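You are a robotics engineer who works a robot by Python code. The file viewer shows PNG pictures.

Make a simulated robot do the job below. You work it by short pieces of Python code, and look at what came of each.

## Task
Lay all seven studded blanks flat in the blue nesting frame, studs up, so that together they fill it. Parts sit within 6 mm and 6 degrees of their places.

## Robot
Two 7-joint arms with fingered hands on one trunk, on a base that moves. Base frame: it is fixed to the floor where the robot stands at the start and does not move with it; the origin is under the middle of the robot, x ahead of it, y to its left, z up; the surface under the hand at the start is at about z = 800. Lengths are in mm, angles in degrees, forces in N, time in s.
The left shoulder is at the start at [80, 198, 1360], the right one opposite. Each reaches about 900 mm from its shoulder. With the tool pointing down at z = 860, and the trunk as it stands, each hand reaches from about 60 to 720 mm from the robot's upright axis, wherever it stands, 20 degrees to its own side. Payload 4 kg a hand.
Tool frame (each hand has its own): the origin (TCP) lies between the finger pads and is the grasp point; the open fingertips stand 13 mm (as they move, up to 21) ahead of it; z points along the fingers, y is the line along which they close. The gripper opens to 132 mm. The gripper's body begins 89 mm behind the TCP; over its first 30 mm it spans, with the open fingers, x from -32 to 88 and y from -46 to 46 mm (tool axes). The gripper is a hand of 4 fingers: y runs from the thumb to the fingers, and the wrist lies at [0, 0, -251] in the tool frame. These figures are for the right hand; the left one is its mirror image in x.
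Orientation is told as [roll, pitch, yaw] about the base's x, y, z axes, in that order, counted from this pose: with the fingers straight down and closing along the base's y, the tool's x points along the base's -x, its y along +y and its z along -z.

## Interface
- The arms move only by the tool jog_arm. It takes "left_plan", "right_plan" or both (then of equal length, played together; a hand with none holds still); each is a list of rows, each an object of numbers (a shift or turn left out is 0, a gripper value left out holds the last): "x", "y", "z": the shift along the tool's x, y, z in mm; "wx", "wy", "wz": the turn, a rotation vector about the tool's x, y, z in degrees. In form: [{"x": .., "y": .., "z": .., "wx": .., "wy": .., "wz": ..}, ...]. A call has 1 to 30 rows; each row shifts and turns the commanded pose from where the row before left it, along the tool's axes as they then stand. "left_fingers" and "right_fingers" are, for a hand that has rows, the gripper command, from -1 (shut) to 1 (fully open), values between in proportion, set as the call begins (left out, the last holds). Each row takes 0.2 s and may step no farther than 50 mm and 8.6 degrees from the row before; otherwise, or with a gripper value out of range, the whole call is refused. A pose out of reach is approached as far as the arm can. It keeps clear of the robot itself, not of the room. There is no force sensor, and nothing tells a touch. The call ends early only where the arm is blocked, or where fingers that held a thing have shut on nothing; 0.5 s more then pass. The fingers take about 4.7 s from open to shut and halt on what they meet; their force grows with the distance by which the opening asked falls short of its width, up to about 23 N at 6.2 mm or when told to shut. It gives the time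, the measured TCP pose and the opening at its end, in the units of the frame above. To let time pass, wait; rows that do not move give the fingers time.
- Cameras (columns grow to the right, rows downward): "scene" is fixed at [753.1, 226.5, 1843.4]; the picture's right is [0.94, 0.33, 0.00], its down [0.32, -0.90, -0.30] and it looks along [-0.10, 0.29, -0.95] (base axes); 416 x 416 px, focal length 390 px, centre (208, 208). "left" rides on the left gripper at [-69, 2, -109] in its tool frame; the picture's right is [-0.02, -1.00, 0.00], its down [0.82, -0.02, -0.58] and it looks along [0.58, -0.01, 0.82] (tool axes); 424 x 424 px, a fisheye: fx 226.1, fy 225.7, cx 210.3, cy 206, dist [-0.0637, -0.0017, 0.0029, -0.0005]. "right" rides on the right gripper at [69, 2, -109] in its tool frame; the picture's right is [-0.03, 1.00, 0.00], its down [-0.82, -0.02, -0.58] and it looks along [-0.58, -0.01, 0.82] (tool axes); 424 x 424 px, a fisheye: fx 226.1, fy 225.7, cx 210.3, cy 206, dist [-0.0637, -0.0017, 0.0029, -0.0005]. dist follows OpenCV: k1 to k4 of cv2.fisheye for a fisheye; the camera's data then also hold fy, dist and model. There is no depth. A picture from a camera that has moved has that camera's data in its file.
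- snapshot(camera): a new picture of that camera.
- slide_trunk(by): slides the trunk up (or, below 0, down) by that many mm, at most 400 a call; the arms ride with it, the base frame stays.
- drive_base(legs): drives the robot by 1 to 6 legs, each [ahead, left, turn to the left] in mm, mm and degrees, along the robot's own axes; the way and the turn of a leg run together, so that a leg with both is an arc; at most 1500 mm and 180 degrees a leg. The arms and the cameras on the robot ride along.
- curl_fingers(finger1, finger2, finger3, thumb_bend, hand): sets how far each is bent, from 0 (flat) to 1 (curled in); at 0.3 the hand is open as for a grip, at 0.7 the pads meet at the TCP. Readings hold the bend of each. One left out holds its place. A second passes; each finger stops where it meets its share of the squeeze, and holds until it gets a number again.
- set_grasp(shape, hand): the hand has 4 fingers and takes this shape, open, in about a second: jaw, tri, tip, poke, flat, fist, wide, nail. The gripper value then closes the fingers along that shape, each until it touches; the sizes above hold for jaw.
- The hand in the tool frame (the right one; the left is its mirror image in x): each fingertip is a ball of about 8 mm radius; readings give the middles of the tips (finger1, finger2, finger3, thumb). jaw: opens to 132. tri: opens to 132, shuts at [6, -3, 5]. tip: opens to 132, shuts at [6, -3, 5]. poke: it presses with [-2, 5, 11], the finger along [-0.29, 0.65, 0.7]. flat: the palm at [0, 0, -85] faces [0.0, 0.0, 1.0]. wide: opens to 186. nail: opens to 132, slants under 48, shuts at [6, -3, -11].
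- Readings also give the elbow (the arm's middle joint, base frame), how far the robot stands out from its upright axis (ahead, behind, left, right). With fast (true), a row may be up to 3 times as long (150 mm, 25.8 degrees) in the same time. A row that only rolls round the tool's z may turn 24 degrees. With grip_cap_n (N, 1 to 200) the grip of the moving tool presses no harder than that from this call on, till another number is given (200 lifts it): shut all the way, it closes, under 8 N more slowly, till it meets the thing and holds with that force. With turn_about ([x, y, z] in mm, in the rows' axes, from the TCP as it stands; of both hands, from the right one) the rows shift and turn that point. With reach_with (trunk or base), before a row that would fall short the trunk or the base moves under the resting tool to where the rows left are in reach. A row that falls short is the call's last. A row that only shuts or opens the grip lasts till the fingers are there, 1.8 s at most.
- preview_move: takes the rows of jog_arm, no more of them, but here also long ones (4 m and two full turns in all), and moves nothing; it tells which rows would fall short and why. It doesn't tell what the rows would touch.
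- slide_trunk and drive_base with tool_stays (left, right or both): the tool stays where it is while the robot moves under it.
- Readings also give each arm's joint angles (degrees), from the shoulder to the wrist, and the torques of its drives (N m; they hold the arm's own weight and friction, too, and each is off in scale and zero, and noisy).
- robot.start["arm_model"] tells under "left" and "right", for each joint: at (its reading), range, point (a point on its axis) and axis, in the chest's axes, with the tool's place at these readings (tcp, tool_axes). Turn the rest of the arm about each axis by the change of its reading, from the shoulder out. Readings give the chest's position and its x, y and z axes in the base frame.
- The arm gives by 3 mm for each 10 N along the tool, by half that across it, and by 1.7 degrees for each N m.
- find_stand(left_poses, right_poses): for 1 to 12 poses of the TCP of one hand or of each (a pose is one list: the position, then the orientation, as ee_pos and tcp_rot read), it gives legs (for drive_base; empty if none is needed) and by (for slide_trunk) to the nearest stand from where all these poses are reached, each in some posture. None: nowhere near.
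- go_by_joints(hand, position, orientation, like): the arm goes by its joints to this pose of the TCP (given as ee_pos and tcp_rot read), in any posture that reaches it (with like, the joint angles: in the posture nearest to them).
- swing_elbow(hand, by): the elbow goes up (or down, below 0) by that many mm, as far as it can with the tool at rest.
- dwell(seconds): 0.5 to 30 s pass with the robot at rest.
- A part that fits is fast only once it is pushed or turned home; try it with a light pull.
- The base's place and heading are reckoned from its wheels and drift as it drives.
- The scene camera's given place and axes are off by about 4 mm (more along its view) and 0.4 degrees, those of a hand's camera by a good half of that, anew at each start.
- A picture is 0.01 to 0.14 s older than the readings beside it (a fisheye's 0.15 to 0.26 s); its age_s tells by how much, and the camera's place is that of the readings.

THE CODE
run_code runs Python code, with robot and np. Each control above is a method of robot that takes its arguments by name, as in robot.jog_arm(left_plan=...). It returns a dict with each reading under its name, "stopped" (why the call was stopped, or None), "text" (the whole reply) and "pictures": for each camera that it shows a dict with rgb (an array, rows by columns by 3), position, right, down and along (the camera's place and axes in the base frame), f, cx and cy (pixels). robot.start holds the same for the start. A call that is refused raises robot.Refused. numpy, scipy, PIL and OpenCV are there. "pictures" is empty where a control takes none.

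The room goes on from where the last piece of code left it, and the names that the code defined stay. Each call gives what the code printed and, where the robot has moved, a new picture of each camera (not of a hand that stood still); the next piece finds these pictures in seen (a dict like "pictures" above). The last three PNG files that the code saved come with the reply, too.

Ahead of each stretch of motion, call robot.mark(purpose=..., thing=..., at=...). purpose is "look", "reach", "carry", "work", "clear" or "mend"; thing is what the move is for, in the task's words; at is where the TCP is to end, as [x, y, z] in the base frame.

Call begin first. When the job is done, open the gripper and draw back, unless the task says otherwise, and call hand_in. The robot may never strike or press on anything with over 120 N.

Request:
begin()

```text
The code runs in /workdir/runs/start0.
time: 0.0
left_ee_pos: [359.1, 391.9, 986.8]
left_tcp_rot: [0.1, 0.0, 0.0]
left_finger_gap: 132.1
left_shape: jaw
left_bend: [0.3, 0.3, 0.3, 0.3]
left_fingertips: [[-18.2, 74.0, 5.3], [17.8, 74.1, 4.6], [18.4, -73.8, 4.7], [-18.2, -73.4, 4.2]]
left_joint angles: [34.9, -40.1, 89.0, 65.1, 62.5, -150.8, 117.6]
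left_joint torques: [0.19, 4.13, 8.56, 6.8, 0.15, 0.14, 0.19]
left_elbow: [113.9, 220.2, 1147.2]
right_ee_pos: [626.6, 110.7, 1127.0]
right_tcp_rot: [0.0, 0.0, 0.0]
right_finger_gap: 132.0
right_shape: jaw
right_bend: [0.3, 0.3, 0.3, 0.3]
right_fingertips: [[18.8, 73.1, 5.3], [-18.1, 74.0, 5.0], [-18.4, -73.6, 4.9], [17.0, -74.0, 5.4]]
right_joint angles: [-29.5, 67.0, 14.0, 30.3, 122.5, 144.7, 61.9]
right_joint torques: [-0.04, 20.98, 13.01, 8.03, 0.21, -0.09, 0.26]
right_elbow: [363.5, -36.7, 1304.6]
trunk travel left (down, up): [-769.0, 71.0]
robot x, y, heading: [-0.1, 0.5, 0.2]
stands out: [683.0, 275.0, 475.0, 288.0]
chest position: [3.7, 3.4, 1359.5]
chest axes: [[1.0, 0.0, -0.0024], [0.0, 1.0, -0.0014], [0.0024, 0.0014, 1.0]]
at 0 s; pictures: scene, right, left
```

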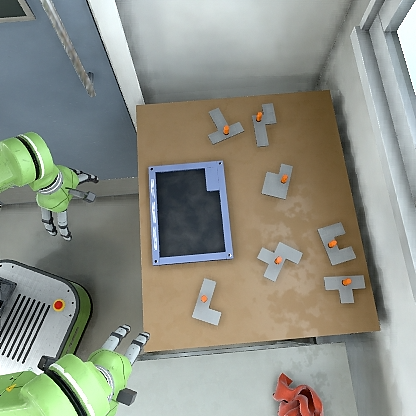

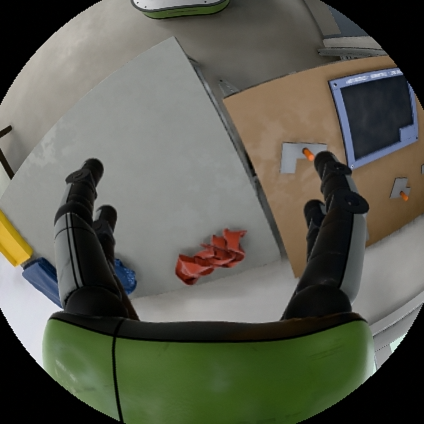

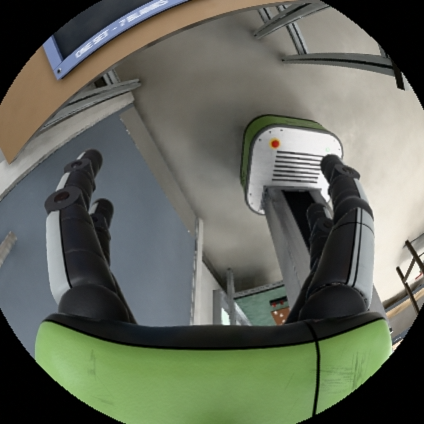

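```python
import numpy as np, cv2
from PIL import Image
S=robot.start
print(S.keys())
for k,p in S['pictures'].items():
    print(k,{a:b for a,b in p.items() if a!='rgb'})
print(S['arm_model'])
im=S['pictures']['scene']['rgb']
Image.fromarray(im[80:370,120:400]).resize((1120,1160),Image.BICUBIC).save('a.png')
Image.fromarray(S['pictures']['right']['rgb']).resize((1272,1272),Image.BICUBIC).save('b.png')
```

```text
dict_keys(['stopped', 'text', 'time', 'left_ee_pos', 'left_tcp_rot', 'left_finger_gap', 'left_shape', 'left_bend', 'left_fingertips', 'left_joint angles', 'left_joint torques', 'left_elbow', 'right_ee_pos', 'right_tcp_rot', 'right_finger_gap', 'right_shape', 'right_bend', 'right_fingertips', 'right_joint angles', 'right_joint torques', 'right_elbow', 'trunk travel left (down, up)', 'robot x, y, heading', 'stands out', 'chest position', 'chest axes', 'pictures', 'arm_model'])
scene {'position': array([ 753.1,  226.5, 1843.4]), 'right': array([0.9425, 0.3341, 0.    ]), 'down': array([ 0.3182, -0.8978, -0.3046]), 'along': array([-0.1018,  0.2871, -0.9525]), 'f': 389.7, 'cx': 208.0, 'cy': 208.0, 'age_s': 0.043}
right {'position': array([ 556.4,  111.2, 1236.3]), 'right': array([ 0.0249,  0.9997, -0.001 ]), 'down': array([ 0.8169, -0.0198,  0.5764]), 'along': array([ 0.5762, -0.0151, -0.8172]), 'f': 226.1, 'cx': 210.3, 'cy': 206.0, 'fy': 225.7, 'dist': array([-0.0637, -0.0017,  0.0029, -0.0005]), 'model': 'fisheye', 'age_s': 0.243}
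left {'position': array([ 426.7,  393.3, 1095.2]), 'right': array([ 2.490e-02, -9.997e-01, -9.000e-04]), 'down': array([-0.816 , -0.0209,  0.5776]), 'along': array([-0.5775, -0.0136, -0.8163]), 'f': 226.1, 'cx': 210.3, 'cy': 206.0, 'fy': 225.7, 'dist': array([-0.0637, -0.0017,  0.0029, -0.0005]), 'model': 'fisheye', 'age_s': 0.235}
{'left': {'at': [34.88, -40.1, 89.03, 65.08, 62.45, -150.79, 117.56], 'range': [[-107.0, 107.0], [-66.0, 124.0], [-26.0, 95.0], [2.0, 147.0], [-164.0, 164.0], [-164.0, 164.0], [-172.0, 172.0]], 'point': [[76.5, 195.5, 100.6], [76.7, 195.7, 0.6], [-11.7, 134.0, -128.2], [111.8, 220.0, -210.9], [197.0, 279.4, -203.8], [352.2, 387.7, -118.8], [352.5, 387.9, -188.8]], 'axis': [[-0.0024, -0.0014, 1.0], [0.5718, -0.8204, 0.0003], [0.5718, -0.8204, 0.0003], [0.5718, -0.8204, 0.0003], [-0.7483, -0.5218, -0.4096], [-0.4033, -0.7692, 0.4957], [-0.0046, -0.0035, 1.0]], 'slides': [False, False, False, False, False, False, False], 'tcp': [353.4, 388.6, -370.1], 'tool_axes': [[-1.0, 0.0005, -0.0046], [0.0005, 1.0, 0.0035], [0.0046, 0.0035, -1.0]]}, 'right': {'at': [-29.47, 66.96, 14.04, 30.33, 122.46, 144.72, 61.95], 'range': [[-107.0, 107.0], [-66.0, 124.0], [-26.0, 95.0], [2.0, 147.0], [-164.0, 164.0], [-164.0, 164.0], [-172.0, 172.0]], 'point': [[76.5, -199.5, 100.1], [76.7, -199.4, 0.1], [211.4, -123.3, -65.2], [360.7, -38.9, -55.4], [451.3, 12.3, -53.2], [619.4, 107.2, 22.9], [619.7, 107.4, -47.1]], 'axis': [[0.0024, 0.0014, -1.0], [0.492, -0.8706, 0.0], [0.492, -0.8706, 0.0], [0.492, -0.8706, 0.0], [0.8101, 0.4577, 0.3665], [0.4096, 0.7653, -0.4965], [0.0041, 0.0026, -1.0]], 'slides': [False, False, False, False, False, False, False], 'tcp': [620.4, 107.9, -228.5], 'tool_axes': [[-1.0, 0.0005, -0.0041], [0.0005, 1.0, 0.0026], [0.0041, 0.0026, -1.0]]}}
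at 0 s; pictures: a.png, b.png
```

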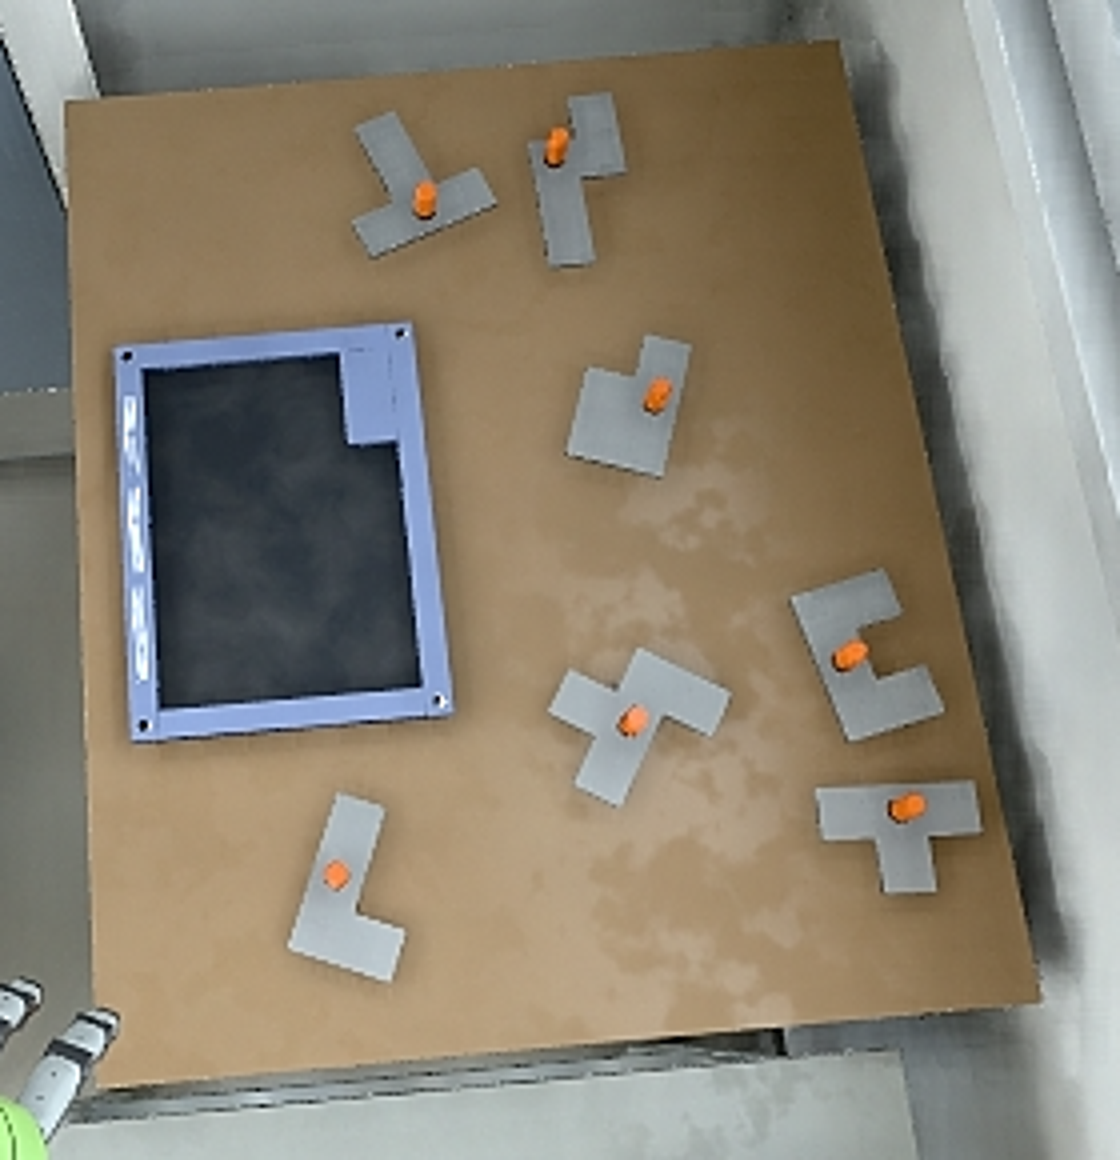

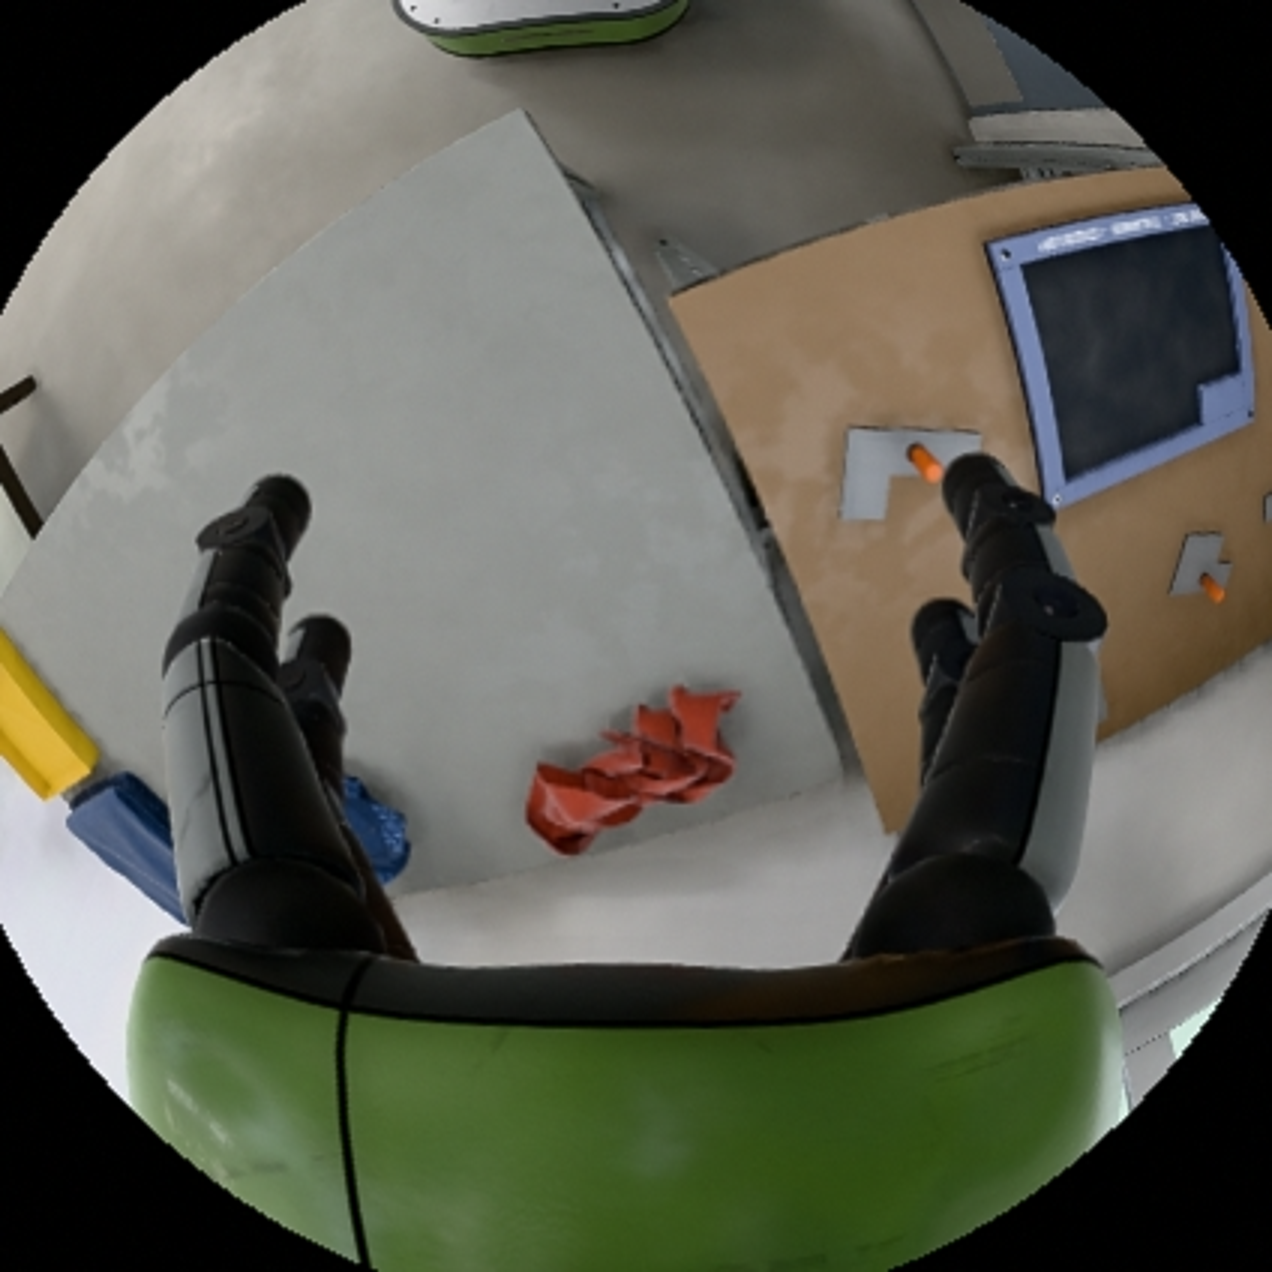

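```python
from scipy.spatial.transform import Rotation as Rot
from scipy.optimize import least_squares
def snap(cam,n=1):
    ims=[]
    for i in range(n):
        r=robot.snapshot(camera=cam)
        p=r['pictures'][cam]; ims.append(p['rgb'].astype(float))
    p=dict(p); p['rgb']=np.clip(np.mean(ims,0)+.5,0,255).astype(np.uint8); p['fl']=np.mean(ims,0)
    p['sd']=np.std(ims,0).mean()
    return p
def ray(p,uv):
    uv=np.atleast_2d(np.array(uv,float))
    x=(uv[:,0]-p['cx'])/p['f']; y=(uv[:,1]-p['cy'])/p.get('fy',p['f'])
    if p.get('model')=='fisheye':
        td=np.hypot(x,y); t=td.copy(); k=p['dist']
        for i in range(20):
            t=t-(t*(1+k[0]*t**2+k[1]*t**4+k[2]*t**6+k[3]*t**8)-td)/(1+3*k[0]*t**2+5*k[1]*t**4+7*k[2]*t**6+9*k[3]*t**8)
        s=np.sin(t)/np.maximum(td,1e-9)
        d=np.c_[x*s,y*s,np.cos(t)]
    else:
        d=np.c_[x,y,np.ones(len(x))]
    R=np.array([p['right'],p['down'],p['along']])
    d=d@R
    return d/np.linalg.norm(d,axis=1)[:,None]
def proj(p,P):
    P=np.atleast_2d(np.array(P,float))
    R=np.array([p['right'],p['down'],p['along']])
    c=(P-p['position'])@R.T
    if p.get('model')=='fisheye':
        r=np.hypot(c[:,0],c[:,1]); t=np.arctan2(r,c[:,2]); k=p['dist']
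        td=t*(1+k[0]*t**2+k[1]*t**4+k[2]*t**6+k[3]*t**8); s=td/np.maximum(r,1e-9)
        return np.c_[p['cx']+p['f']*c[:,0]*s,p['cy']+p['fy']*c[:,1]*s]
    return np.c_[p['cx']+p['f']*c[:,0]/c[:,2],p['cy']+p['f']*c[:,1]/c[:,2]]
def onz(p,uv,z):
    d=ray(p,uv); t=(z-p['position'][2])/d[:,2]
    return p['position']+d*t[:,None]
def tri(obs):
    A=np.zeros((3,3));b=np.zeros(3)
    for p,uv in obs:
        d=ray(p,uv)[0];M=np.eye(3)-np.outer(d,d);A+=M;b+=M@p['position']
    X=np.linalg.solve(A,b)
    return X,[np.round(proj(p,X)[0]-uv,1) for p,uv in obs]
sc0=snap('scene',12); r0=snap('right',6); l0=snap('left',6)
print(sc0['sd'],r0['sd'])
def s_(x,y): return np.array([120+(x+.5)/4-.5,80+(y+.5)/4-.5])
def r_(x,y): return np.array([(x+.5)/3-.5,(y+.5)/3-.5])
for n,a,b in [('tablecorner',(97,1088),(669,296)),('screw1',(143,725),(1006,254)),('screw2',(437,700),(1057,499)),('screw3',(400,333),(1251,413)),('Lc',(289,946),(848,428)),('Lc2',(391,981),(841,519)),('Lc3',(337,793),(980,432)),('tc2',(1041,1001),(886,833)),('stud',(336,875),(932,472))]:
    print(n,tri([(sc0,s_(*a)),(r0,r_(*b))]))
Image.fromarray(sc0['rgb']).resize((1248,1248),Image.BICUBIC).save('a.png')
Image.fromarray(l0['rgb']).resize((1272,1272),Image.BICUBIC).save('b.png')
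```

```text
0.7465333469733955 3.05435209568454
tablecorner (array([615.02408747, 131.25375274, 797.595527  ]), [array([-0.1, -0.8]), array([-0.9,  0.5])])
screw1 (array([560.61844626, 349.98516599, 835.03873748]), [array([-1.2, -1.1]), array([-0.9,  1.5])])
screw2 (array([737.24873173, 429.96955471, 834.30797893]), [array([-0.6, -1. ]), array([-0.9,  0.8])])
screw3 (array([626.72927766, 668.28599203, 837.56801379]), [array([-1.5, -1.2]), array([-0.8,  1.4])])
Lc (array([699.9473626 , 251.81052135, 815.12927621]), [array([-0.2, -0.7]), array([-0.7,  0.4])])
Lc2 (array([768.20352857, 253.30563297, 818.36829527]), [array([-0.2, -0.7]), array([-0.6,  0.4])])
Lc3 (array([694.967744  , 353.15426633, 820.17160731]), [array([-0.7, -1.1]), array([-1. ,  0.9])])
tc2 (array([1158.7468867 ,  379.93429141,  812.45668962]), [array([-0.3, -1. ]), array([-0.7,  0.3])])
stud (array([714.05961176, 300.92948334, 855.06995765]), [array([-0.4, -1. ]), array([-1. ,  0.7])])
at 0 s; pictures: a.png, b.png
```

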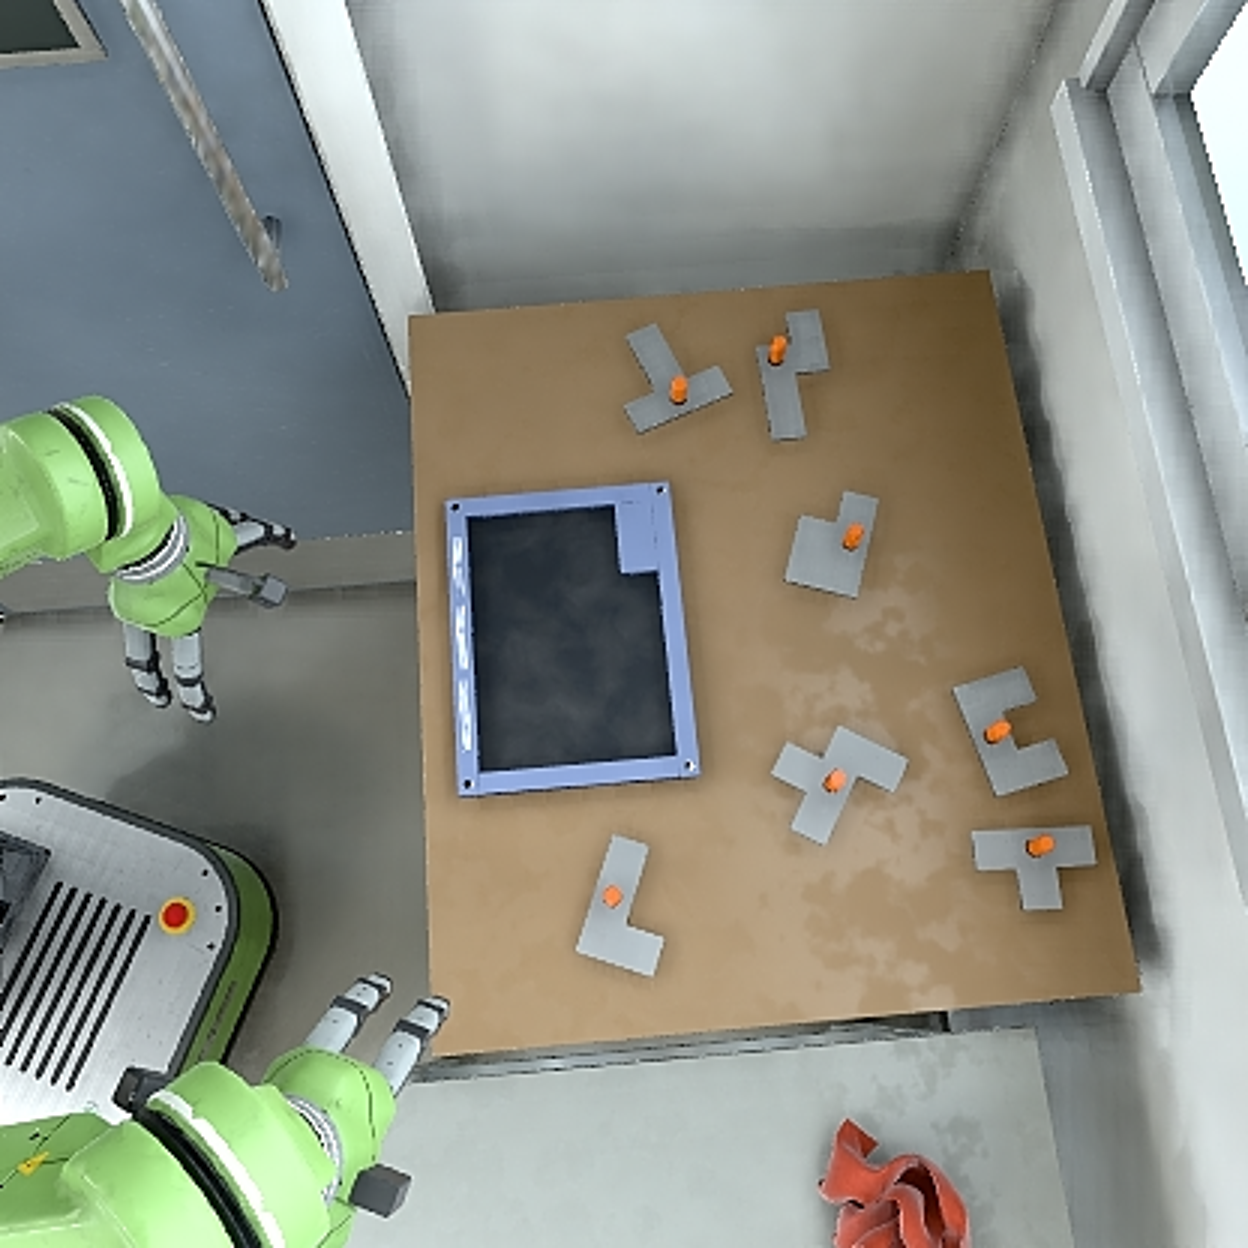

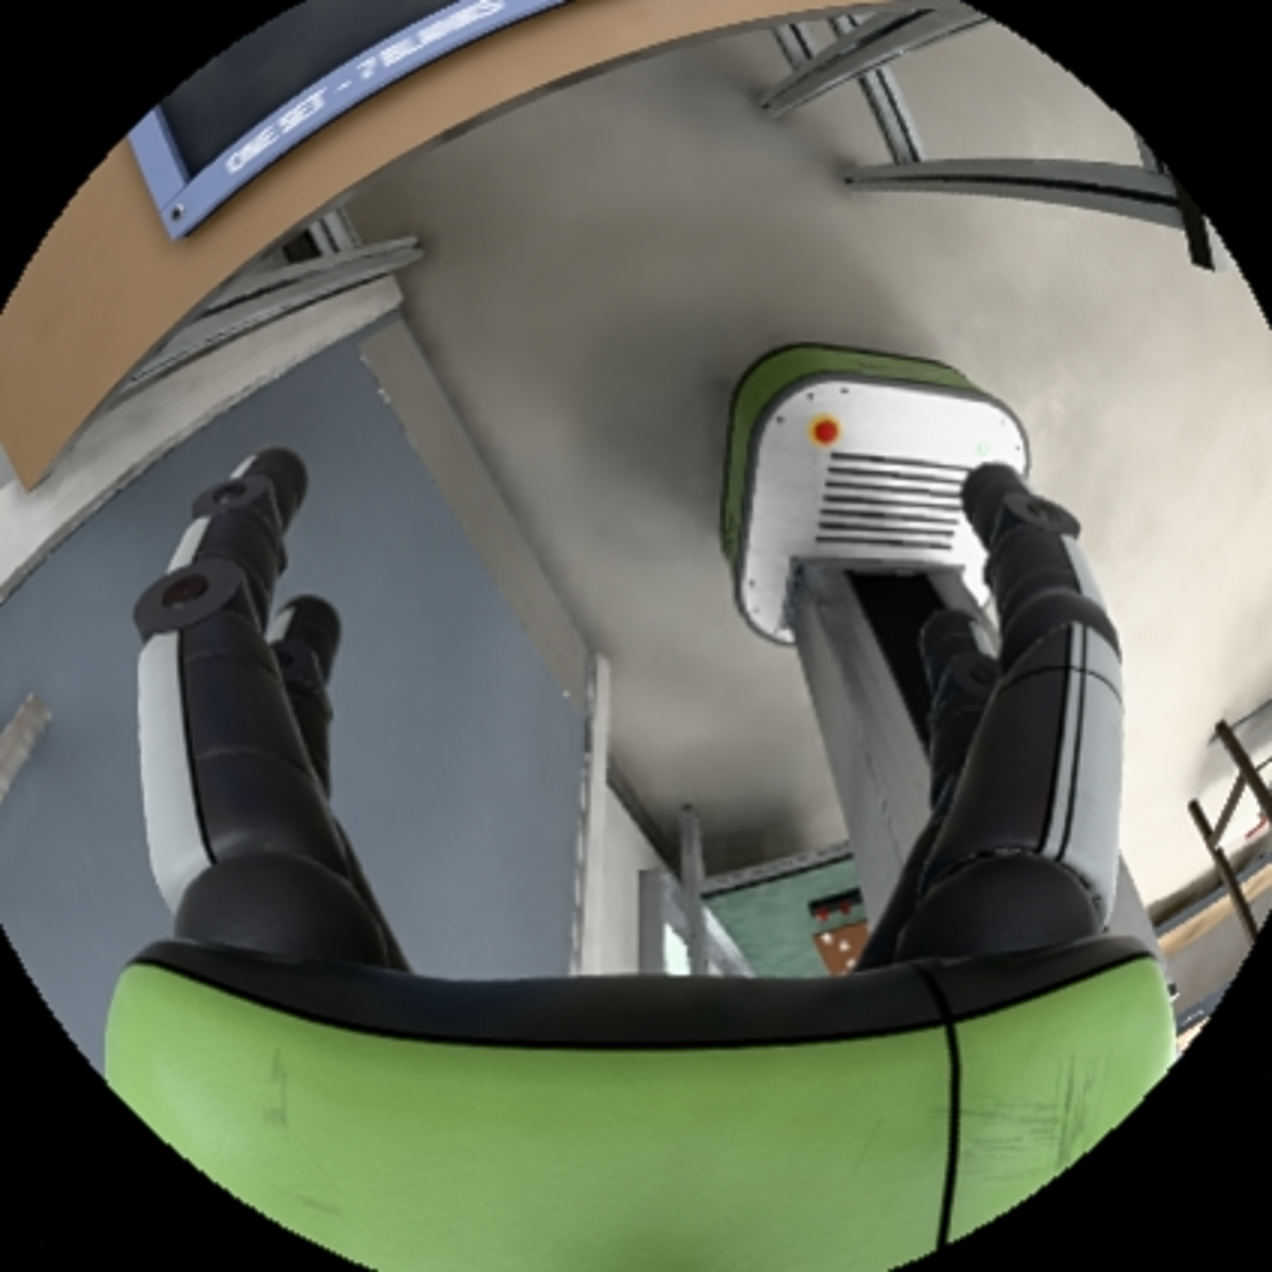

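```python
def l_(x,y): return r_(x,y)
print(tri([(sc0,s_(127,356)),(l0,l_(177,212))]))
print(tri([(sc0,s_(66,101)),(l0,l_(30,490))]))
print(tri([(sc0,s_(143,370)),(l0,l_(189,181))]))
for z in (800,815):
    C=onz(sc0,[s_(97,1088),s_(1041,1001),s_(838,41),s_(66,101)],z); print(C.round(1))
    for i in range(4):
        d=C[(i+1)%4]-C[i]; print(np.linalg.norm(d).round(1),np.degrees(np.arctan2(d[1],d[0])).round(2))
def Rz(a):
    a=np.radians(a);return np.array([[np.cos(a),-np.sin(a)],[np.sin(a),np.cos(a)]])
def rect(p,z,c,ang,w,h,s,key='rgb'):
    # picture right = direction ang ; up = ang+90
    u=(np.arange(int(w*s))-w*s/2+.5)/s; v=-(np.arange(int(h*s))-h*s/2+.5)/s
    U,V=np.meshgrid(u,v); XY=np.c_[U.ravel(),V.ravel()]@Rz(ang).T+np.array(c)[:2]
    uv=proj(p,np.c_[XY,np.full(len(XY),z)]).astype(np.float32)
    return cv2.remap(p[key],uv[:,0].reshape(U.shape),uv[:,1].reshape(U.shape),cv2.INTER_CUBIC)
Image.fromarray(rect(sc0,810,(750,570),24.3,700,800,1.6)).save('a.png')
```

```text
(array([458.54493584, 584.18008716, 847.2406277 ]), [array([-0.3, -0.8]), array([ 1.2, -1.4])])
(array([332.45234018, 764.5279405 , 831.76179872]), [array([-0.9, -0.5]), array([ 0. , -1.5])])
(array([472.06698979, 579.4567598 , 843.66684853]), [array([-0.3, -0.8]), array([ 1.3, -1.3])])
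[[ 616.3  129.7  800. ]
 [1164.8  379.5  800. ]
 [ 868.  1030.8  800. ]
 [ 322.5  780.6  800. ]]
602.7 24.49
715.7 114.5
600.1 -155.36
714.2 -65.71
[[ 618.3  131.1  815. ]
 [1158.9  377.3  815. ]
 [ 866.3 1019.3  815. ]
 [ 328.7  772.7  815. ]]
594.0 24.49
705.5 114.5
591.5 -155.36
703.9 -65.71
at 0 s; pictures: a.png
```

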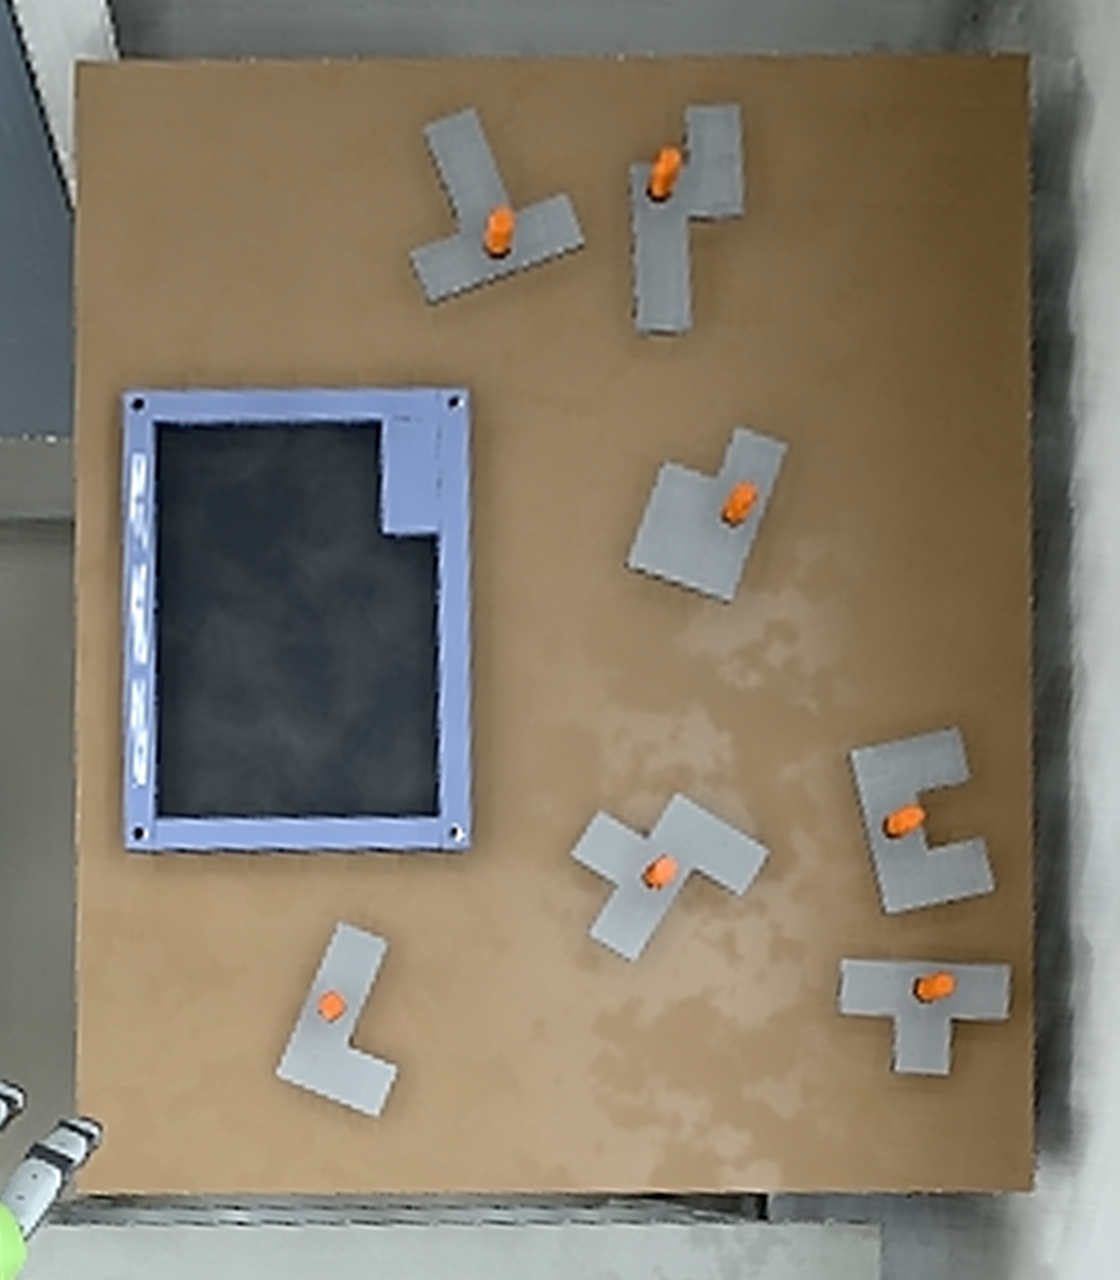

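```python
SH={'T5':[(0,0),(-1,0),(1,0),(0,1),(0,2)],
'N':[(0,0),(0,-1),(0,-2),(1,0),(1,1)],
'P':[(0,0),(0,1),(0,-1),(-1,0),(-1,-1)],
'F':[(0,0),(0,-1),(-1,0),(0,1),(1,1)],
'U':[(0,0),(0,1),(0,-1),(1,1),(1,-1)],
'T4':[(0,0),(-1,0),(1,0),(0,-1)],
'L':[(0,0),(0,1),(0,-1),(1,-1)]}
A0={'T5':21,'N':2,'P':-20,'F':-33,'U':13,'T4':-1,'L':-23}
board={(i,j) for i in range(5) for j in range(7)}-{(4,5),(4,6)}
def rot(c,k):
    for _ in range(k): c=[(-y,x) for x,y in c]
    return c
sols=[]
def solve(free,left,cur):
    if not free: sols.append(dict(cur));return
    t=min(free)
    for n in left:
        for k in range(4):
            c=rot(SH[n],k); m=min(c); o=(t[0]-m[0],t[1]-m[1])
            s={(x+o[0],y+o[1]) for x,y in c}
            if s<=free: solve(free-s,[a for a in left if a!=n],cur+[(n,(k,o))])
solve(board,list(SH),[])
print(len(sols))
for s in sols:
    g={}
    for n,(k,o) in s.items():
        for x,y in rot(SH[n],k): g[(x+o[0],y+o[1])]=n+('*' if (x,y)==(0,0) else '')
    for j in range(6,-1,-1): print(' '.join('%-3s'%g.get((i,j),'#') for i in range(5)))
    print({n:((90*k-A0[n]+180)%360-180,o) for n,(k,o) in s.items()});print()
```

```text
1
U   U*  U   T5  #  
U   N   U   T5  #  
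N*  N   T5  T5* T5 
N   F   T4  T4* T4 
N   F*  F   T4  P  
F   F   L   P   P* 
L   L*  L   P   P  
{'L': (113, (1, 0)), 'F': (-147, (1, 2)), 'N': (-2, (0, 4)), 'U': (-103, (1, 6)), 'T4': (1, (3, 3)), 'T5': (-21, (3, 4)), 'P': (20, (4, 1))}
at 0 s; pictures: none, as the robot has not moved
```

```python
SOL=sols[0]
TA=24.4; O=np.array([618.,131.])
def W(u,v): return O+Rz(TA)@np.array([u,v],float)
def T(P): P=np.atleast_2d(P); return (P[:,:2]-O)@Rz(TA)
def grid(im,c,w,h,s,step=100):
    im=im.copy()
    for u in range(-1500,1500,step):
        x=int((u-c[0])*s+w*s/2); cv2.line(im,(x,0),(x,im.shape[0]),(255,255,0),1); cv2.putText(im,str(u),(x+2,12),0,.4,(255,0,0))
        y=int(-(u-c[1])*s+h*s/2); cv2.line(im,(0,y),(im.shape[1],y),(255,255,0),1); cv2.putText(im,str(u),(2,y-2),0,.4,(255,0,0))
    return im
c=(-200,300)
for nm,p in (('a',l0),('b',r0),('c',sc0)):
    Image.fromarray(grid(rect(p,0,W(*c),TA,1600,1400,.65),c,1600,1400,.65)).save(nm+'.png')
print('grey table corner',tri([(sc0,r_(1034,1028)),(r0,r_(846,775))]))
for z in (700,750,800): print(z,T(onz(r0,[r_(523,109),r_(846,775)],z)),T(onz(sc0,r_(1034,1028),z)))
X,e=tri([(sc0,r_(176,915)),(l0,l_(826,431))]);print('estop',X,e)
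X,e=tri([(sc0,r_(278,285)),(l0,l_(40,703))]);print('door bar',X,T(X),e)
X,e=tri([(r0,r_(955,155)),(l0,l_(421,250))]);print('left foot',X,T(X),e)
X,e=tri([(r0,r_(660,240)),(l0,l_(763,107))]);print('right foot',X,T(X),e)
```

```text
grey table corner (array([1092.8355633 ,  324.41078164,  775.59510566]), [array([-0.2, -1.1]), array([-0.8,  0.3])])
700 [[-187.22571416  -25.48732978]
 [ 606.74930052  -21.32326199]] [[537.12836449 -26.58639815]]
750 [[-175.76308756  -22.41973458]
 [ 544.18852467  -18.64388866]] [[520.74549197 -24.0611979 ]]
800 [[-164.30046095  -19.35213937]
 [ 481.62774882  -15.96451532]] [[504.36261945 -21.53599765]]
estop [151.31559349 126.5471704  249.58292155] [array([-1.3, -0.2]), array([-0.2, -1.2])]
door bar [250.08235256 700.70002961 930.36313709] [[-99.71098414 670.80491849]] [array([-0.7, -0.1]), array([-0.5, -1.1])]
left foot [371.09042527 732.36523904  -2.91865442] [[ 23.57012878 649.65293646]] [array([0.6, 1. ]), array([0.7, 1. ])]
right foot [629.83416164 172.32604581 -65.73089135] [[27.84915024 32.74621009]] [array([2.1, 2.8]), array([2.1, 3.1])]
at 0 s; pictures: a.png, b.png, c.png
```

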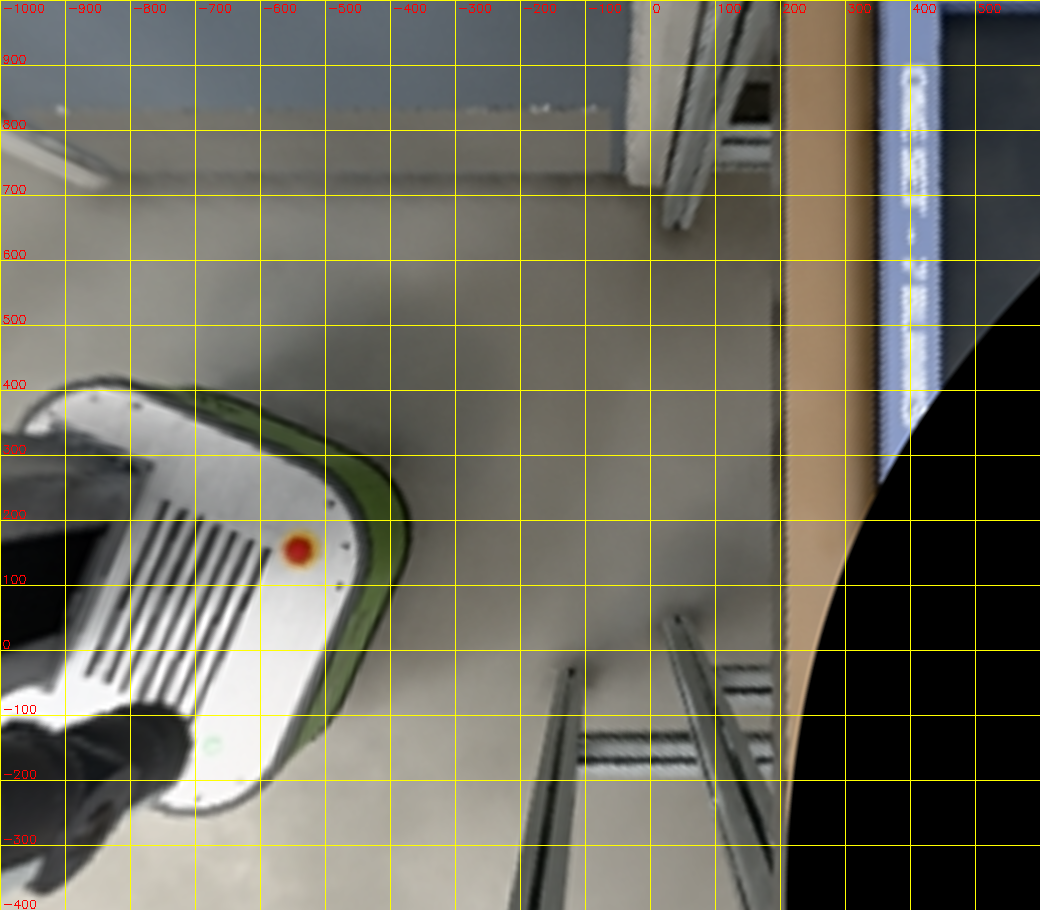

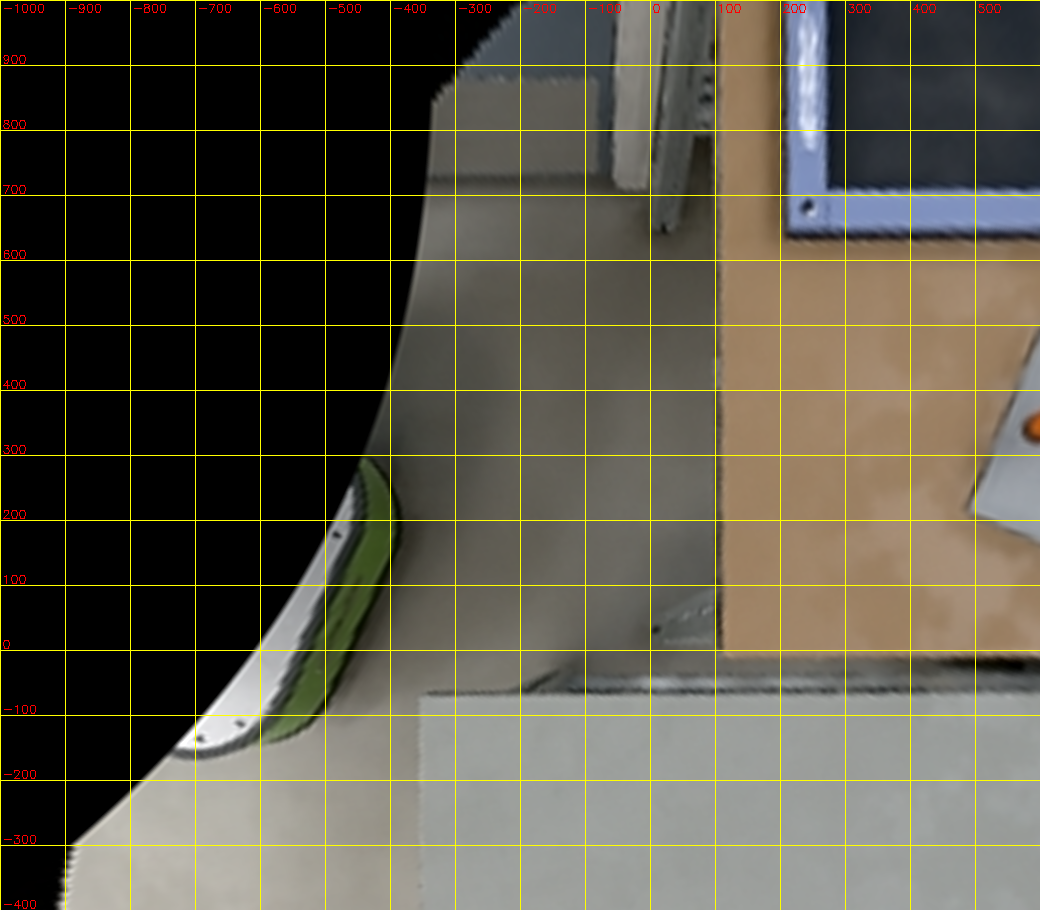

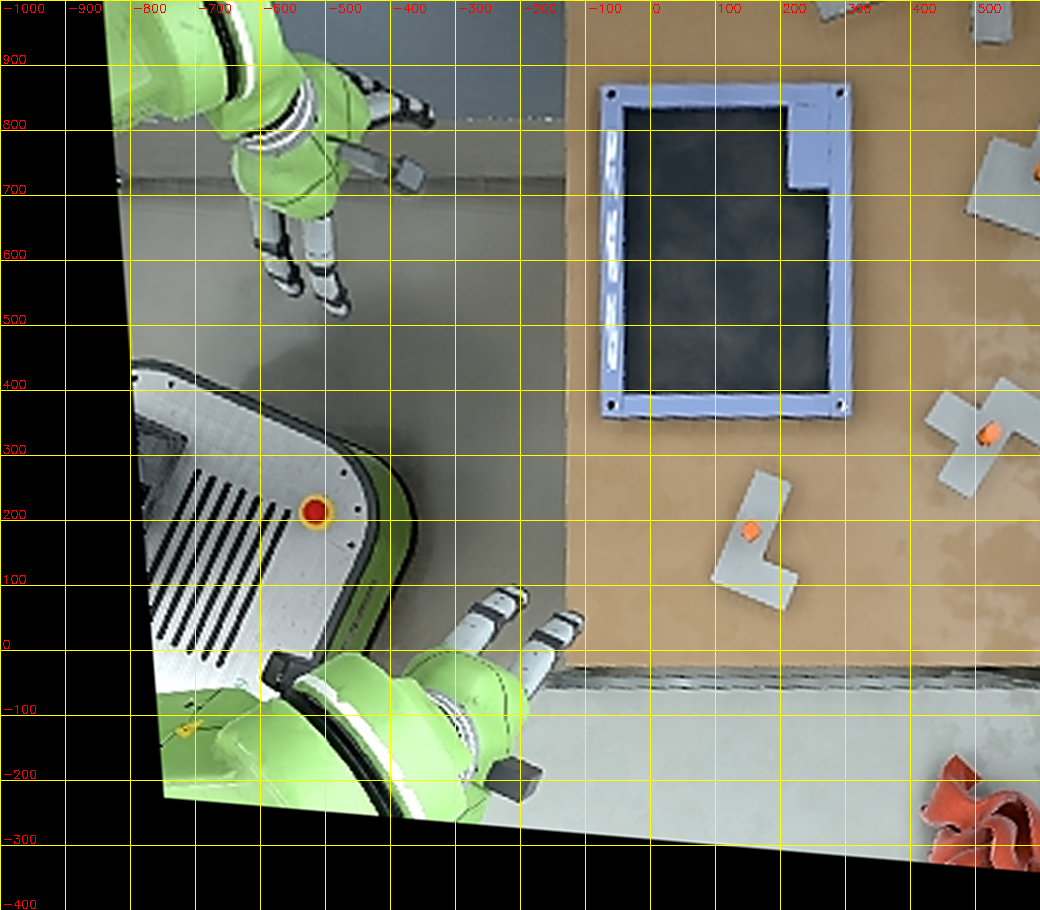

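```python
AM=S['arm_model']
def fk(h,q):
    m=AM[h]; R=np.eye(3); t=np.zeros(3); pts=[]
    for i in range(7):
        p=np.array(m['point'][i]); a=np.array(m['axis'][i]); a=a/np.linalg.norm(a)
        pts.append(R@p+t)
        Ri=Rot.from_rotvec(a*np.radians(q[i]-m['at'][i])).as_matrix()
        t=R@(p-Ri@p)+t; R=R@Ri
    return R@np.array(m['tcp'])+t, R@np.array(m['tool_axes']).T, np.array(pts)
R0=np.diag([-1.,1,-1])
def Rt(rpy): return Rot.from_euler('xyz',rpy,degrees=True).as_matrix()@R0
def ik(h,P,R,q0=None):
    m=AM[h]; rg=np.array(m['range']); q0=np.array(m['at'] if q0 is None else q0)
    def f(q):
        p,r,_=fk(h,q); return np.r_[p-P,200*Rot.from_matrix(r@R.T).as_rotvec(),0.003*(q-q0)]
    s=least_squares(f,np.clip(q0,rg[:,0]+.1,rg[:,1]-.1),bounds=(rg[:,0],rg[:,1]))
    return s.x,np.linalg.norm(s.fun[:6])
def from_rect(x,y,z):
    XY=np.array([750,570])+Rz(24.3)@np.array([(x-560)/1.6,-(y-640)/1.6])
    return onz(sc0,proj(sc0,[*XY,810]),z)[0]
px={'L':(330,1008),'F':(654,880),'T4':(924,990),'U':(894,828),'P':(733,514),'T5':(497,247),'N':(659,191)}
ST={n:T(from_rect(*v,825))[0] for n,v in px.items()}
f0=T(from_rect(157,818,830))[0]; f1=T(from_rect(439,422,830))[0]
print(ST,f0,f1,(f1-f0)/[5,7])
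PL={n:f0+(np.array(SOL[n][1])+.5)*(f1-f0)/[5,7] for n in SOL}
print(PL)
TURN={n:(90*k-A0[n]+180)%360-180 for n,(k,o) in SOL.items()}
HAND={'L':'right','F':'right','U':'right','T4':'right','N':'left','T5':'left','P':'left'}
PHI={'L':135,'F':0,'U':0,'T4':-90,'N':45,'T5':0,'P':110}  # yaw at placing, relative to the table
poses={'left':[],'right':[]}
for n in HAND:
    poses[HAND[n]].append([*W(*ST[n]),850,0,0,(TA+PHI[n]-TURN[n]+180)%360-180])
    poses[HAND[n]].append([*W(*PL[n]),850,0,0,(TA+PHI[n]+180)%360-180])
r=robot.find_stand(left_poses=[[float(a) for a in p] for p in poses['left']],right_poses=[[float(a) for a in p] for p in poses['right']]); print(r['text'])
def test(bu,bv,hd,cz=1360):
    B=W(bu,bv); H=TA+hd
    for n,h in HAND.items():
        for lab,uv,phi in (('pick',ST[n],PHI[n]-TURN[n]),('place',PL[n],PHI[n])):
            for z in (850,930):
                xy=Rz(-H)@(W(*uv)-B)
                q,e=ik(h,np.array([xy[0]-3,xy[1]-3,z-cz]),Rt([0,0,phi-hd]))
                pts=fk(h,q)[2]; tp=T(pts[:,:2]@Rz(H).T+B)
                print(n,lab,z,q.round(0),round(e,1),'j3pt',tp[2].round(0),round(pts[2,2]+cz),'elb',tp[3].round(0),round(pts[3,2]+cz))
test(-160,295,10)
```

```text
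{'L': array([157.44966633, 114.30073483]), 'F': array([357.13299478, 192.80603859]), 'T4': array([523.2983492 , 124.77026397]), 'U': array([505.00104344, 224.58671848]), 'P': array([406.19206932, 418.16333606]), 'T5': array([261.14214301, 582.86525801]), 'N': array([360.9748989 , 617.19180397])} [ 51.66298017 230.52700355] [224.92005955 472.95439035] [34.65141588 34.63248383]
{'L': array([103.64010399, 247.84324546]), 'F': array([103.64010399, 317.10821312]), 'N': array([ 68.98868811, 386.37318078]), 'U': array([103.64010399, 455.63814843]), 'T4': array([172.94293574, 351.74069695]), 'T5': array([172.94293574, 386.37318078]), 'P': array([207.59435162, 282.47572929])}
legs: None
by: None
L pick 850 [ 10. -32.  17. 122. 128. 137.  16.] 0.0 j3pt [-138.  113.] 1217 elb [-147.  113.] 1046
L pick 930 [ 10. -49.  51. 114. 114. 155.   2.] 0.0 j3pt [-177.  113.] 1251 elb [-136.  113.] 1084
L place 850 [-31. -38.  26. 117. 131. 133. -53.] 0.0 j3pt [-127.   44.] 1228 elb [-127.   44.] 1056
L place 930 [-31. -56.  59. 109. 121. 146. -62.] 0.0 j3pt [-155.   20.] 1267 elb [-122.   49.] 1101
F pick 850 [ -1.  -7.  41.  67. 135. 127. -91.] 0.0 j3pt [-69. 108.] 1193 elb [ 54. 132.] 1076
F pick 930 [ -1. -17.  70.  53. 129. 135. -97.] 0.0 j3pt [-97. 103.] 1199 elb [ 57. 133.] 1129
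F place 850 [-43. -20.  11. 119. 124. 142.  88.] 0.0 j3pt [-84.  66.] 1202 elb [-78.  74.] 1031
F place 930 [-43. -38.  49. 107. 106. 164.  69.] 0.0 j3pt [-111.   30.] 1227 elb [-70.  84.] 1070
U pick 850 [ -1.  40.  10.  37. 146. 106. -35.] 0.0 j3pt [ 56. 133.] 1232 elb [205. 163.] 1151
U pick 930 [ -1.  33.  28.  38. 137. 123. -44.] 0.0 j3pt [ 40. 130.] 1220 elb [201. 162.] 1169
U place 850 [-56.   0.  12.  97. 126. 140. 102.] 0.0 j3pt [-49. 112.] 1192 elb [-20. 178.] 1036
U place 930 [-56. -11.  42.  87. 106. 164.  82.] 0.0 j3pt [-62.  83.] 1195 elb [-15. 190.] 1070
T4 pick 850 [  9.  47.  -1.  41. 147. 105. 149.] 0.0 j3pt [ 73. 114.] 1245 elb [218. 117.] 1154
T4 pick 930 [  9.  43.   5.  53. 134. 128. 136.] 0.0 j3pt [ 65. 114.] 1238 elb [215. 117.] 1154
T4 place 850 [-37.  -5.   6. 110. 123. 144. 170.] 0.0 j3pt [-59. 102.] 1193 elb [-33. 130.] 1026
T4 place 930 [-37. -24.  49.  93. 106. 164. 153.] 0.0 j3pt [-96.  63.] 1206 elb [-25. 139.] 1070
N pick 850 [   3.    8.   48.   35.   36. -111.  160.] 0.0 j3pt [-94. 507.] 1194 elb [ 61. 543.] 1131
N pick 930 [   3.    5.   61.   35.   45. -126.  168.] 0.0 j3pt [-103.  505.] 1193 elb [ 60. 543.] 1158
N place 850 [ -24.  -66.   68.   87.   42. -101.  172.] 56.2 j3pt [-267.  539.] 1292 elb [-227.  529.] 1125
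N place 930 [ -18.  -66.   56.  112.   50. -113.  172.] 77.8 j3pt [-270.  523.] 1292 elb [-263.  523.] 1120
T5 pick 850 [   2.  -22.   65.   53.   40. -118.  139.] 0.0 j3pt [-180.  488.] 1205 elb [-42. 517.] 1107
T5 pick 930 [   2.  -26.   79.   53.   49. -133.  148.] 0.0 j3pt [-191.  486.] 1210 elb [-39. 518.] 1136
T5 place 850 [ -32.  -42.   72.   65.   39. -117.  152.] 0.0 j3pt [-222.  544.] 1235 elb [-114.  500.] 1109
T5 place 930 [ -32.  -48.   86.   66.   49. -132.  161.] 0.0 j3pt [-234.  549.] 1248 elb [-111.  499.] 1139
P pick 850 [ -8.   3.  70.   2.  41. -73. 172.] 107.8 j3pt [-110.  502.] 1193 elb [ 61. 506.] 1176
P pick 930 [ -8. -11.  92.   2.  42. -78. 172.] 124.1 j3pt [-151.  500.] 1196 elb [ 20. 507.] 1205
P place 850 [-22. -54.  95.  18.  62. -44. 172.] 173.1 j3pt [-251.  530.] 1261 elb [-116.  501.] 1159
P place 930 [-18. -66.  95.  41.  63. -54. 172.] 200.5 j3pt [-270.  523.] 1292 elb [-158.  507.] 1163
at 0 s; pictures: scene
```

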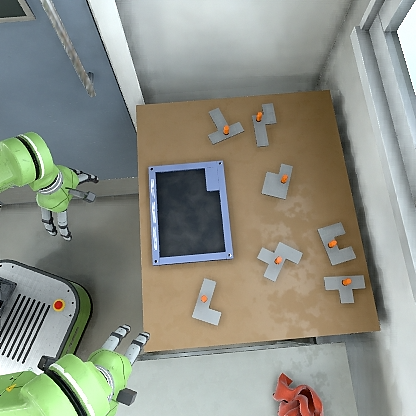

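```python
cur=dict(S)
def pose(h,r=None):
    r=r or cur
    return np.array(r[h+'_ee_pos'],float),Rt(r[h+'_tcp_rot'])
def rows_of(P0,Ra,seq):
    out=[]
    for P,R in seq:
        d=Ra.T@(np.array(P)-P0); w=np.degrees(Rot.from_matrix(Ra.T@R).as_rotvec())
        out.append(dict(x=float(d[0]),y=float(d[1]),z=float(d[2]),wx=float(w[0]),wy=float(w[1]),wz=float(w[2])))
        P0=np.array(P,float);Ra=R
    return out
PHI={'L':135,'F':0,'U':0,'T4':-65,'N':-135,'T5':-180,'P':-243}
PX={'right':18.,'left':-18.}
def prev(bu,bv,hd):
    B=W(bu,bv); H=TA+hd
    for n,h in HAND.items():
        seq=[]
        if h=='left': seq.append(([420,250,990],Rt([0,0,-100])))
        else: seq.append(([450,-150,1000],Rt([0,0,30])))
        for lab,uv,phi,zs in (('pick',ST[n],PHI[n]-TURN[n],(930,845,920)),('place',PL[n],PHI[n],(920,845,930))):
            for z in zs:
                xy=Rz(-H)@(W(*uv)-B); R=Rt([0,0,phi-hd])
                seq.append((np.array([*xy,z])-R[:,0]*PX[h],R))
        r=robot.preview_move(**{h+'_plan':rows_of(*pose(h),seq)})
        print(n,r['text'])
prev(-160,295,10)
```

```text
L right hand would fall short: row 2, 3, 4 (row 2: the arm would meet the robot's body; short by 21.0 mm and 2.0 degrees; another posture of the arm reaches the last pose; with reach_with the robot looks for a place from which the rows are in reach)
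right fingertips at the last pose, as now bent (base frame): [[188.0, -136.0, 926.0], [168.0, -106.0, 926.0], [289.0, -21.0, 926.0], [309.0, -51.0, 926.0]]
F every row is in reach
right fingertips at the last pose, as now bent (base frame): [[274.0, 48.0, 926.0], [309.0, 42.0, 926.0], [283.0, -104.0, 926.0], [248.0, -98.0, 926.0]]
U every row is in reach
right fingertips at the last pose, as now bent (base frame): [[298.0, 184.0, 926.0], [333.0, 178.0, 926.0], [308.0, 32.0, 926.0], [272.0, 39.0, 926.0]]
T4 every row is in reach
right fingertips at the last pose, as now bent (base frame): [[407.0, 16.0, 926.0], [416.0, -18.0, 926.0], [273.0, -57.0, 926.0], [264.0, -22.0, 926.0]]
N left hand would fall short: row 3 (row 3: the arm would meet the other arm; short by 21.0 mm and 0.0 degrees; another posture of the arm reaches the last pose; with reach_with the robot looks for a place from which the rows are in reach)
left fingertips at the last pose, as now bent (base frame): [[282.0, -12.0, 925.0], [311.0, 9.0, 925.0], [226.0, 130.0, 925.0], [197.0, 109.0, 925.0]]
T5 every row is in reach
left fingertips at the last pose, as now bent (base frame): [[329.0, -42.0, 925.0], [364.0, -49.0, 925.0], [390.0, 97.0, 926.0], [354.0, 103.0, 925.0]]
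P left hand would fall short: row 2, 3, 4 (row 2: the arm would meet the other arm; short by 129.0 mm and 75.0 degrees; another posture of the arm reaches the last pose; with reach_with the robot looks for a place from which the rows are in reach)
left fingertips at the last pose, as now bent (base frame): [[287.0, -99.0, 925.0], [297.0, -134.0, 925.0], [439.0, -91.0, 926.0], [428.0, -56.0, 926.0]]
at 0 s; pictures: scene
```

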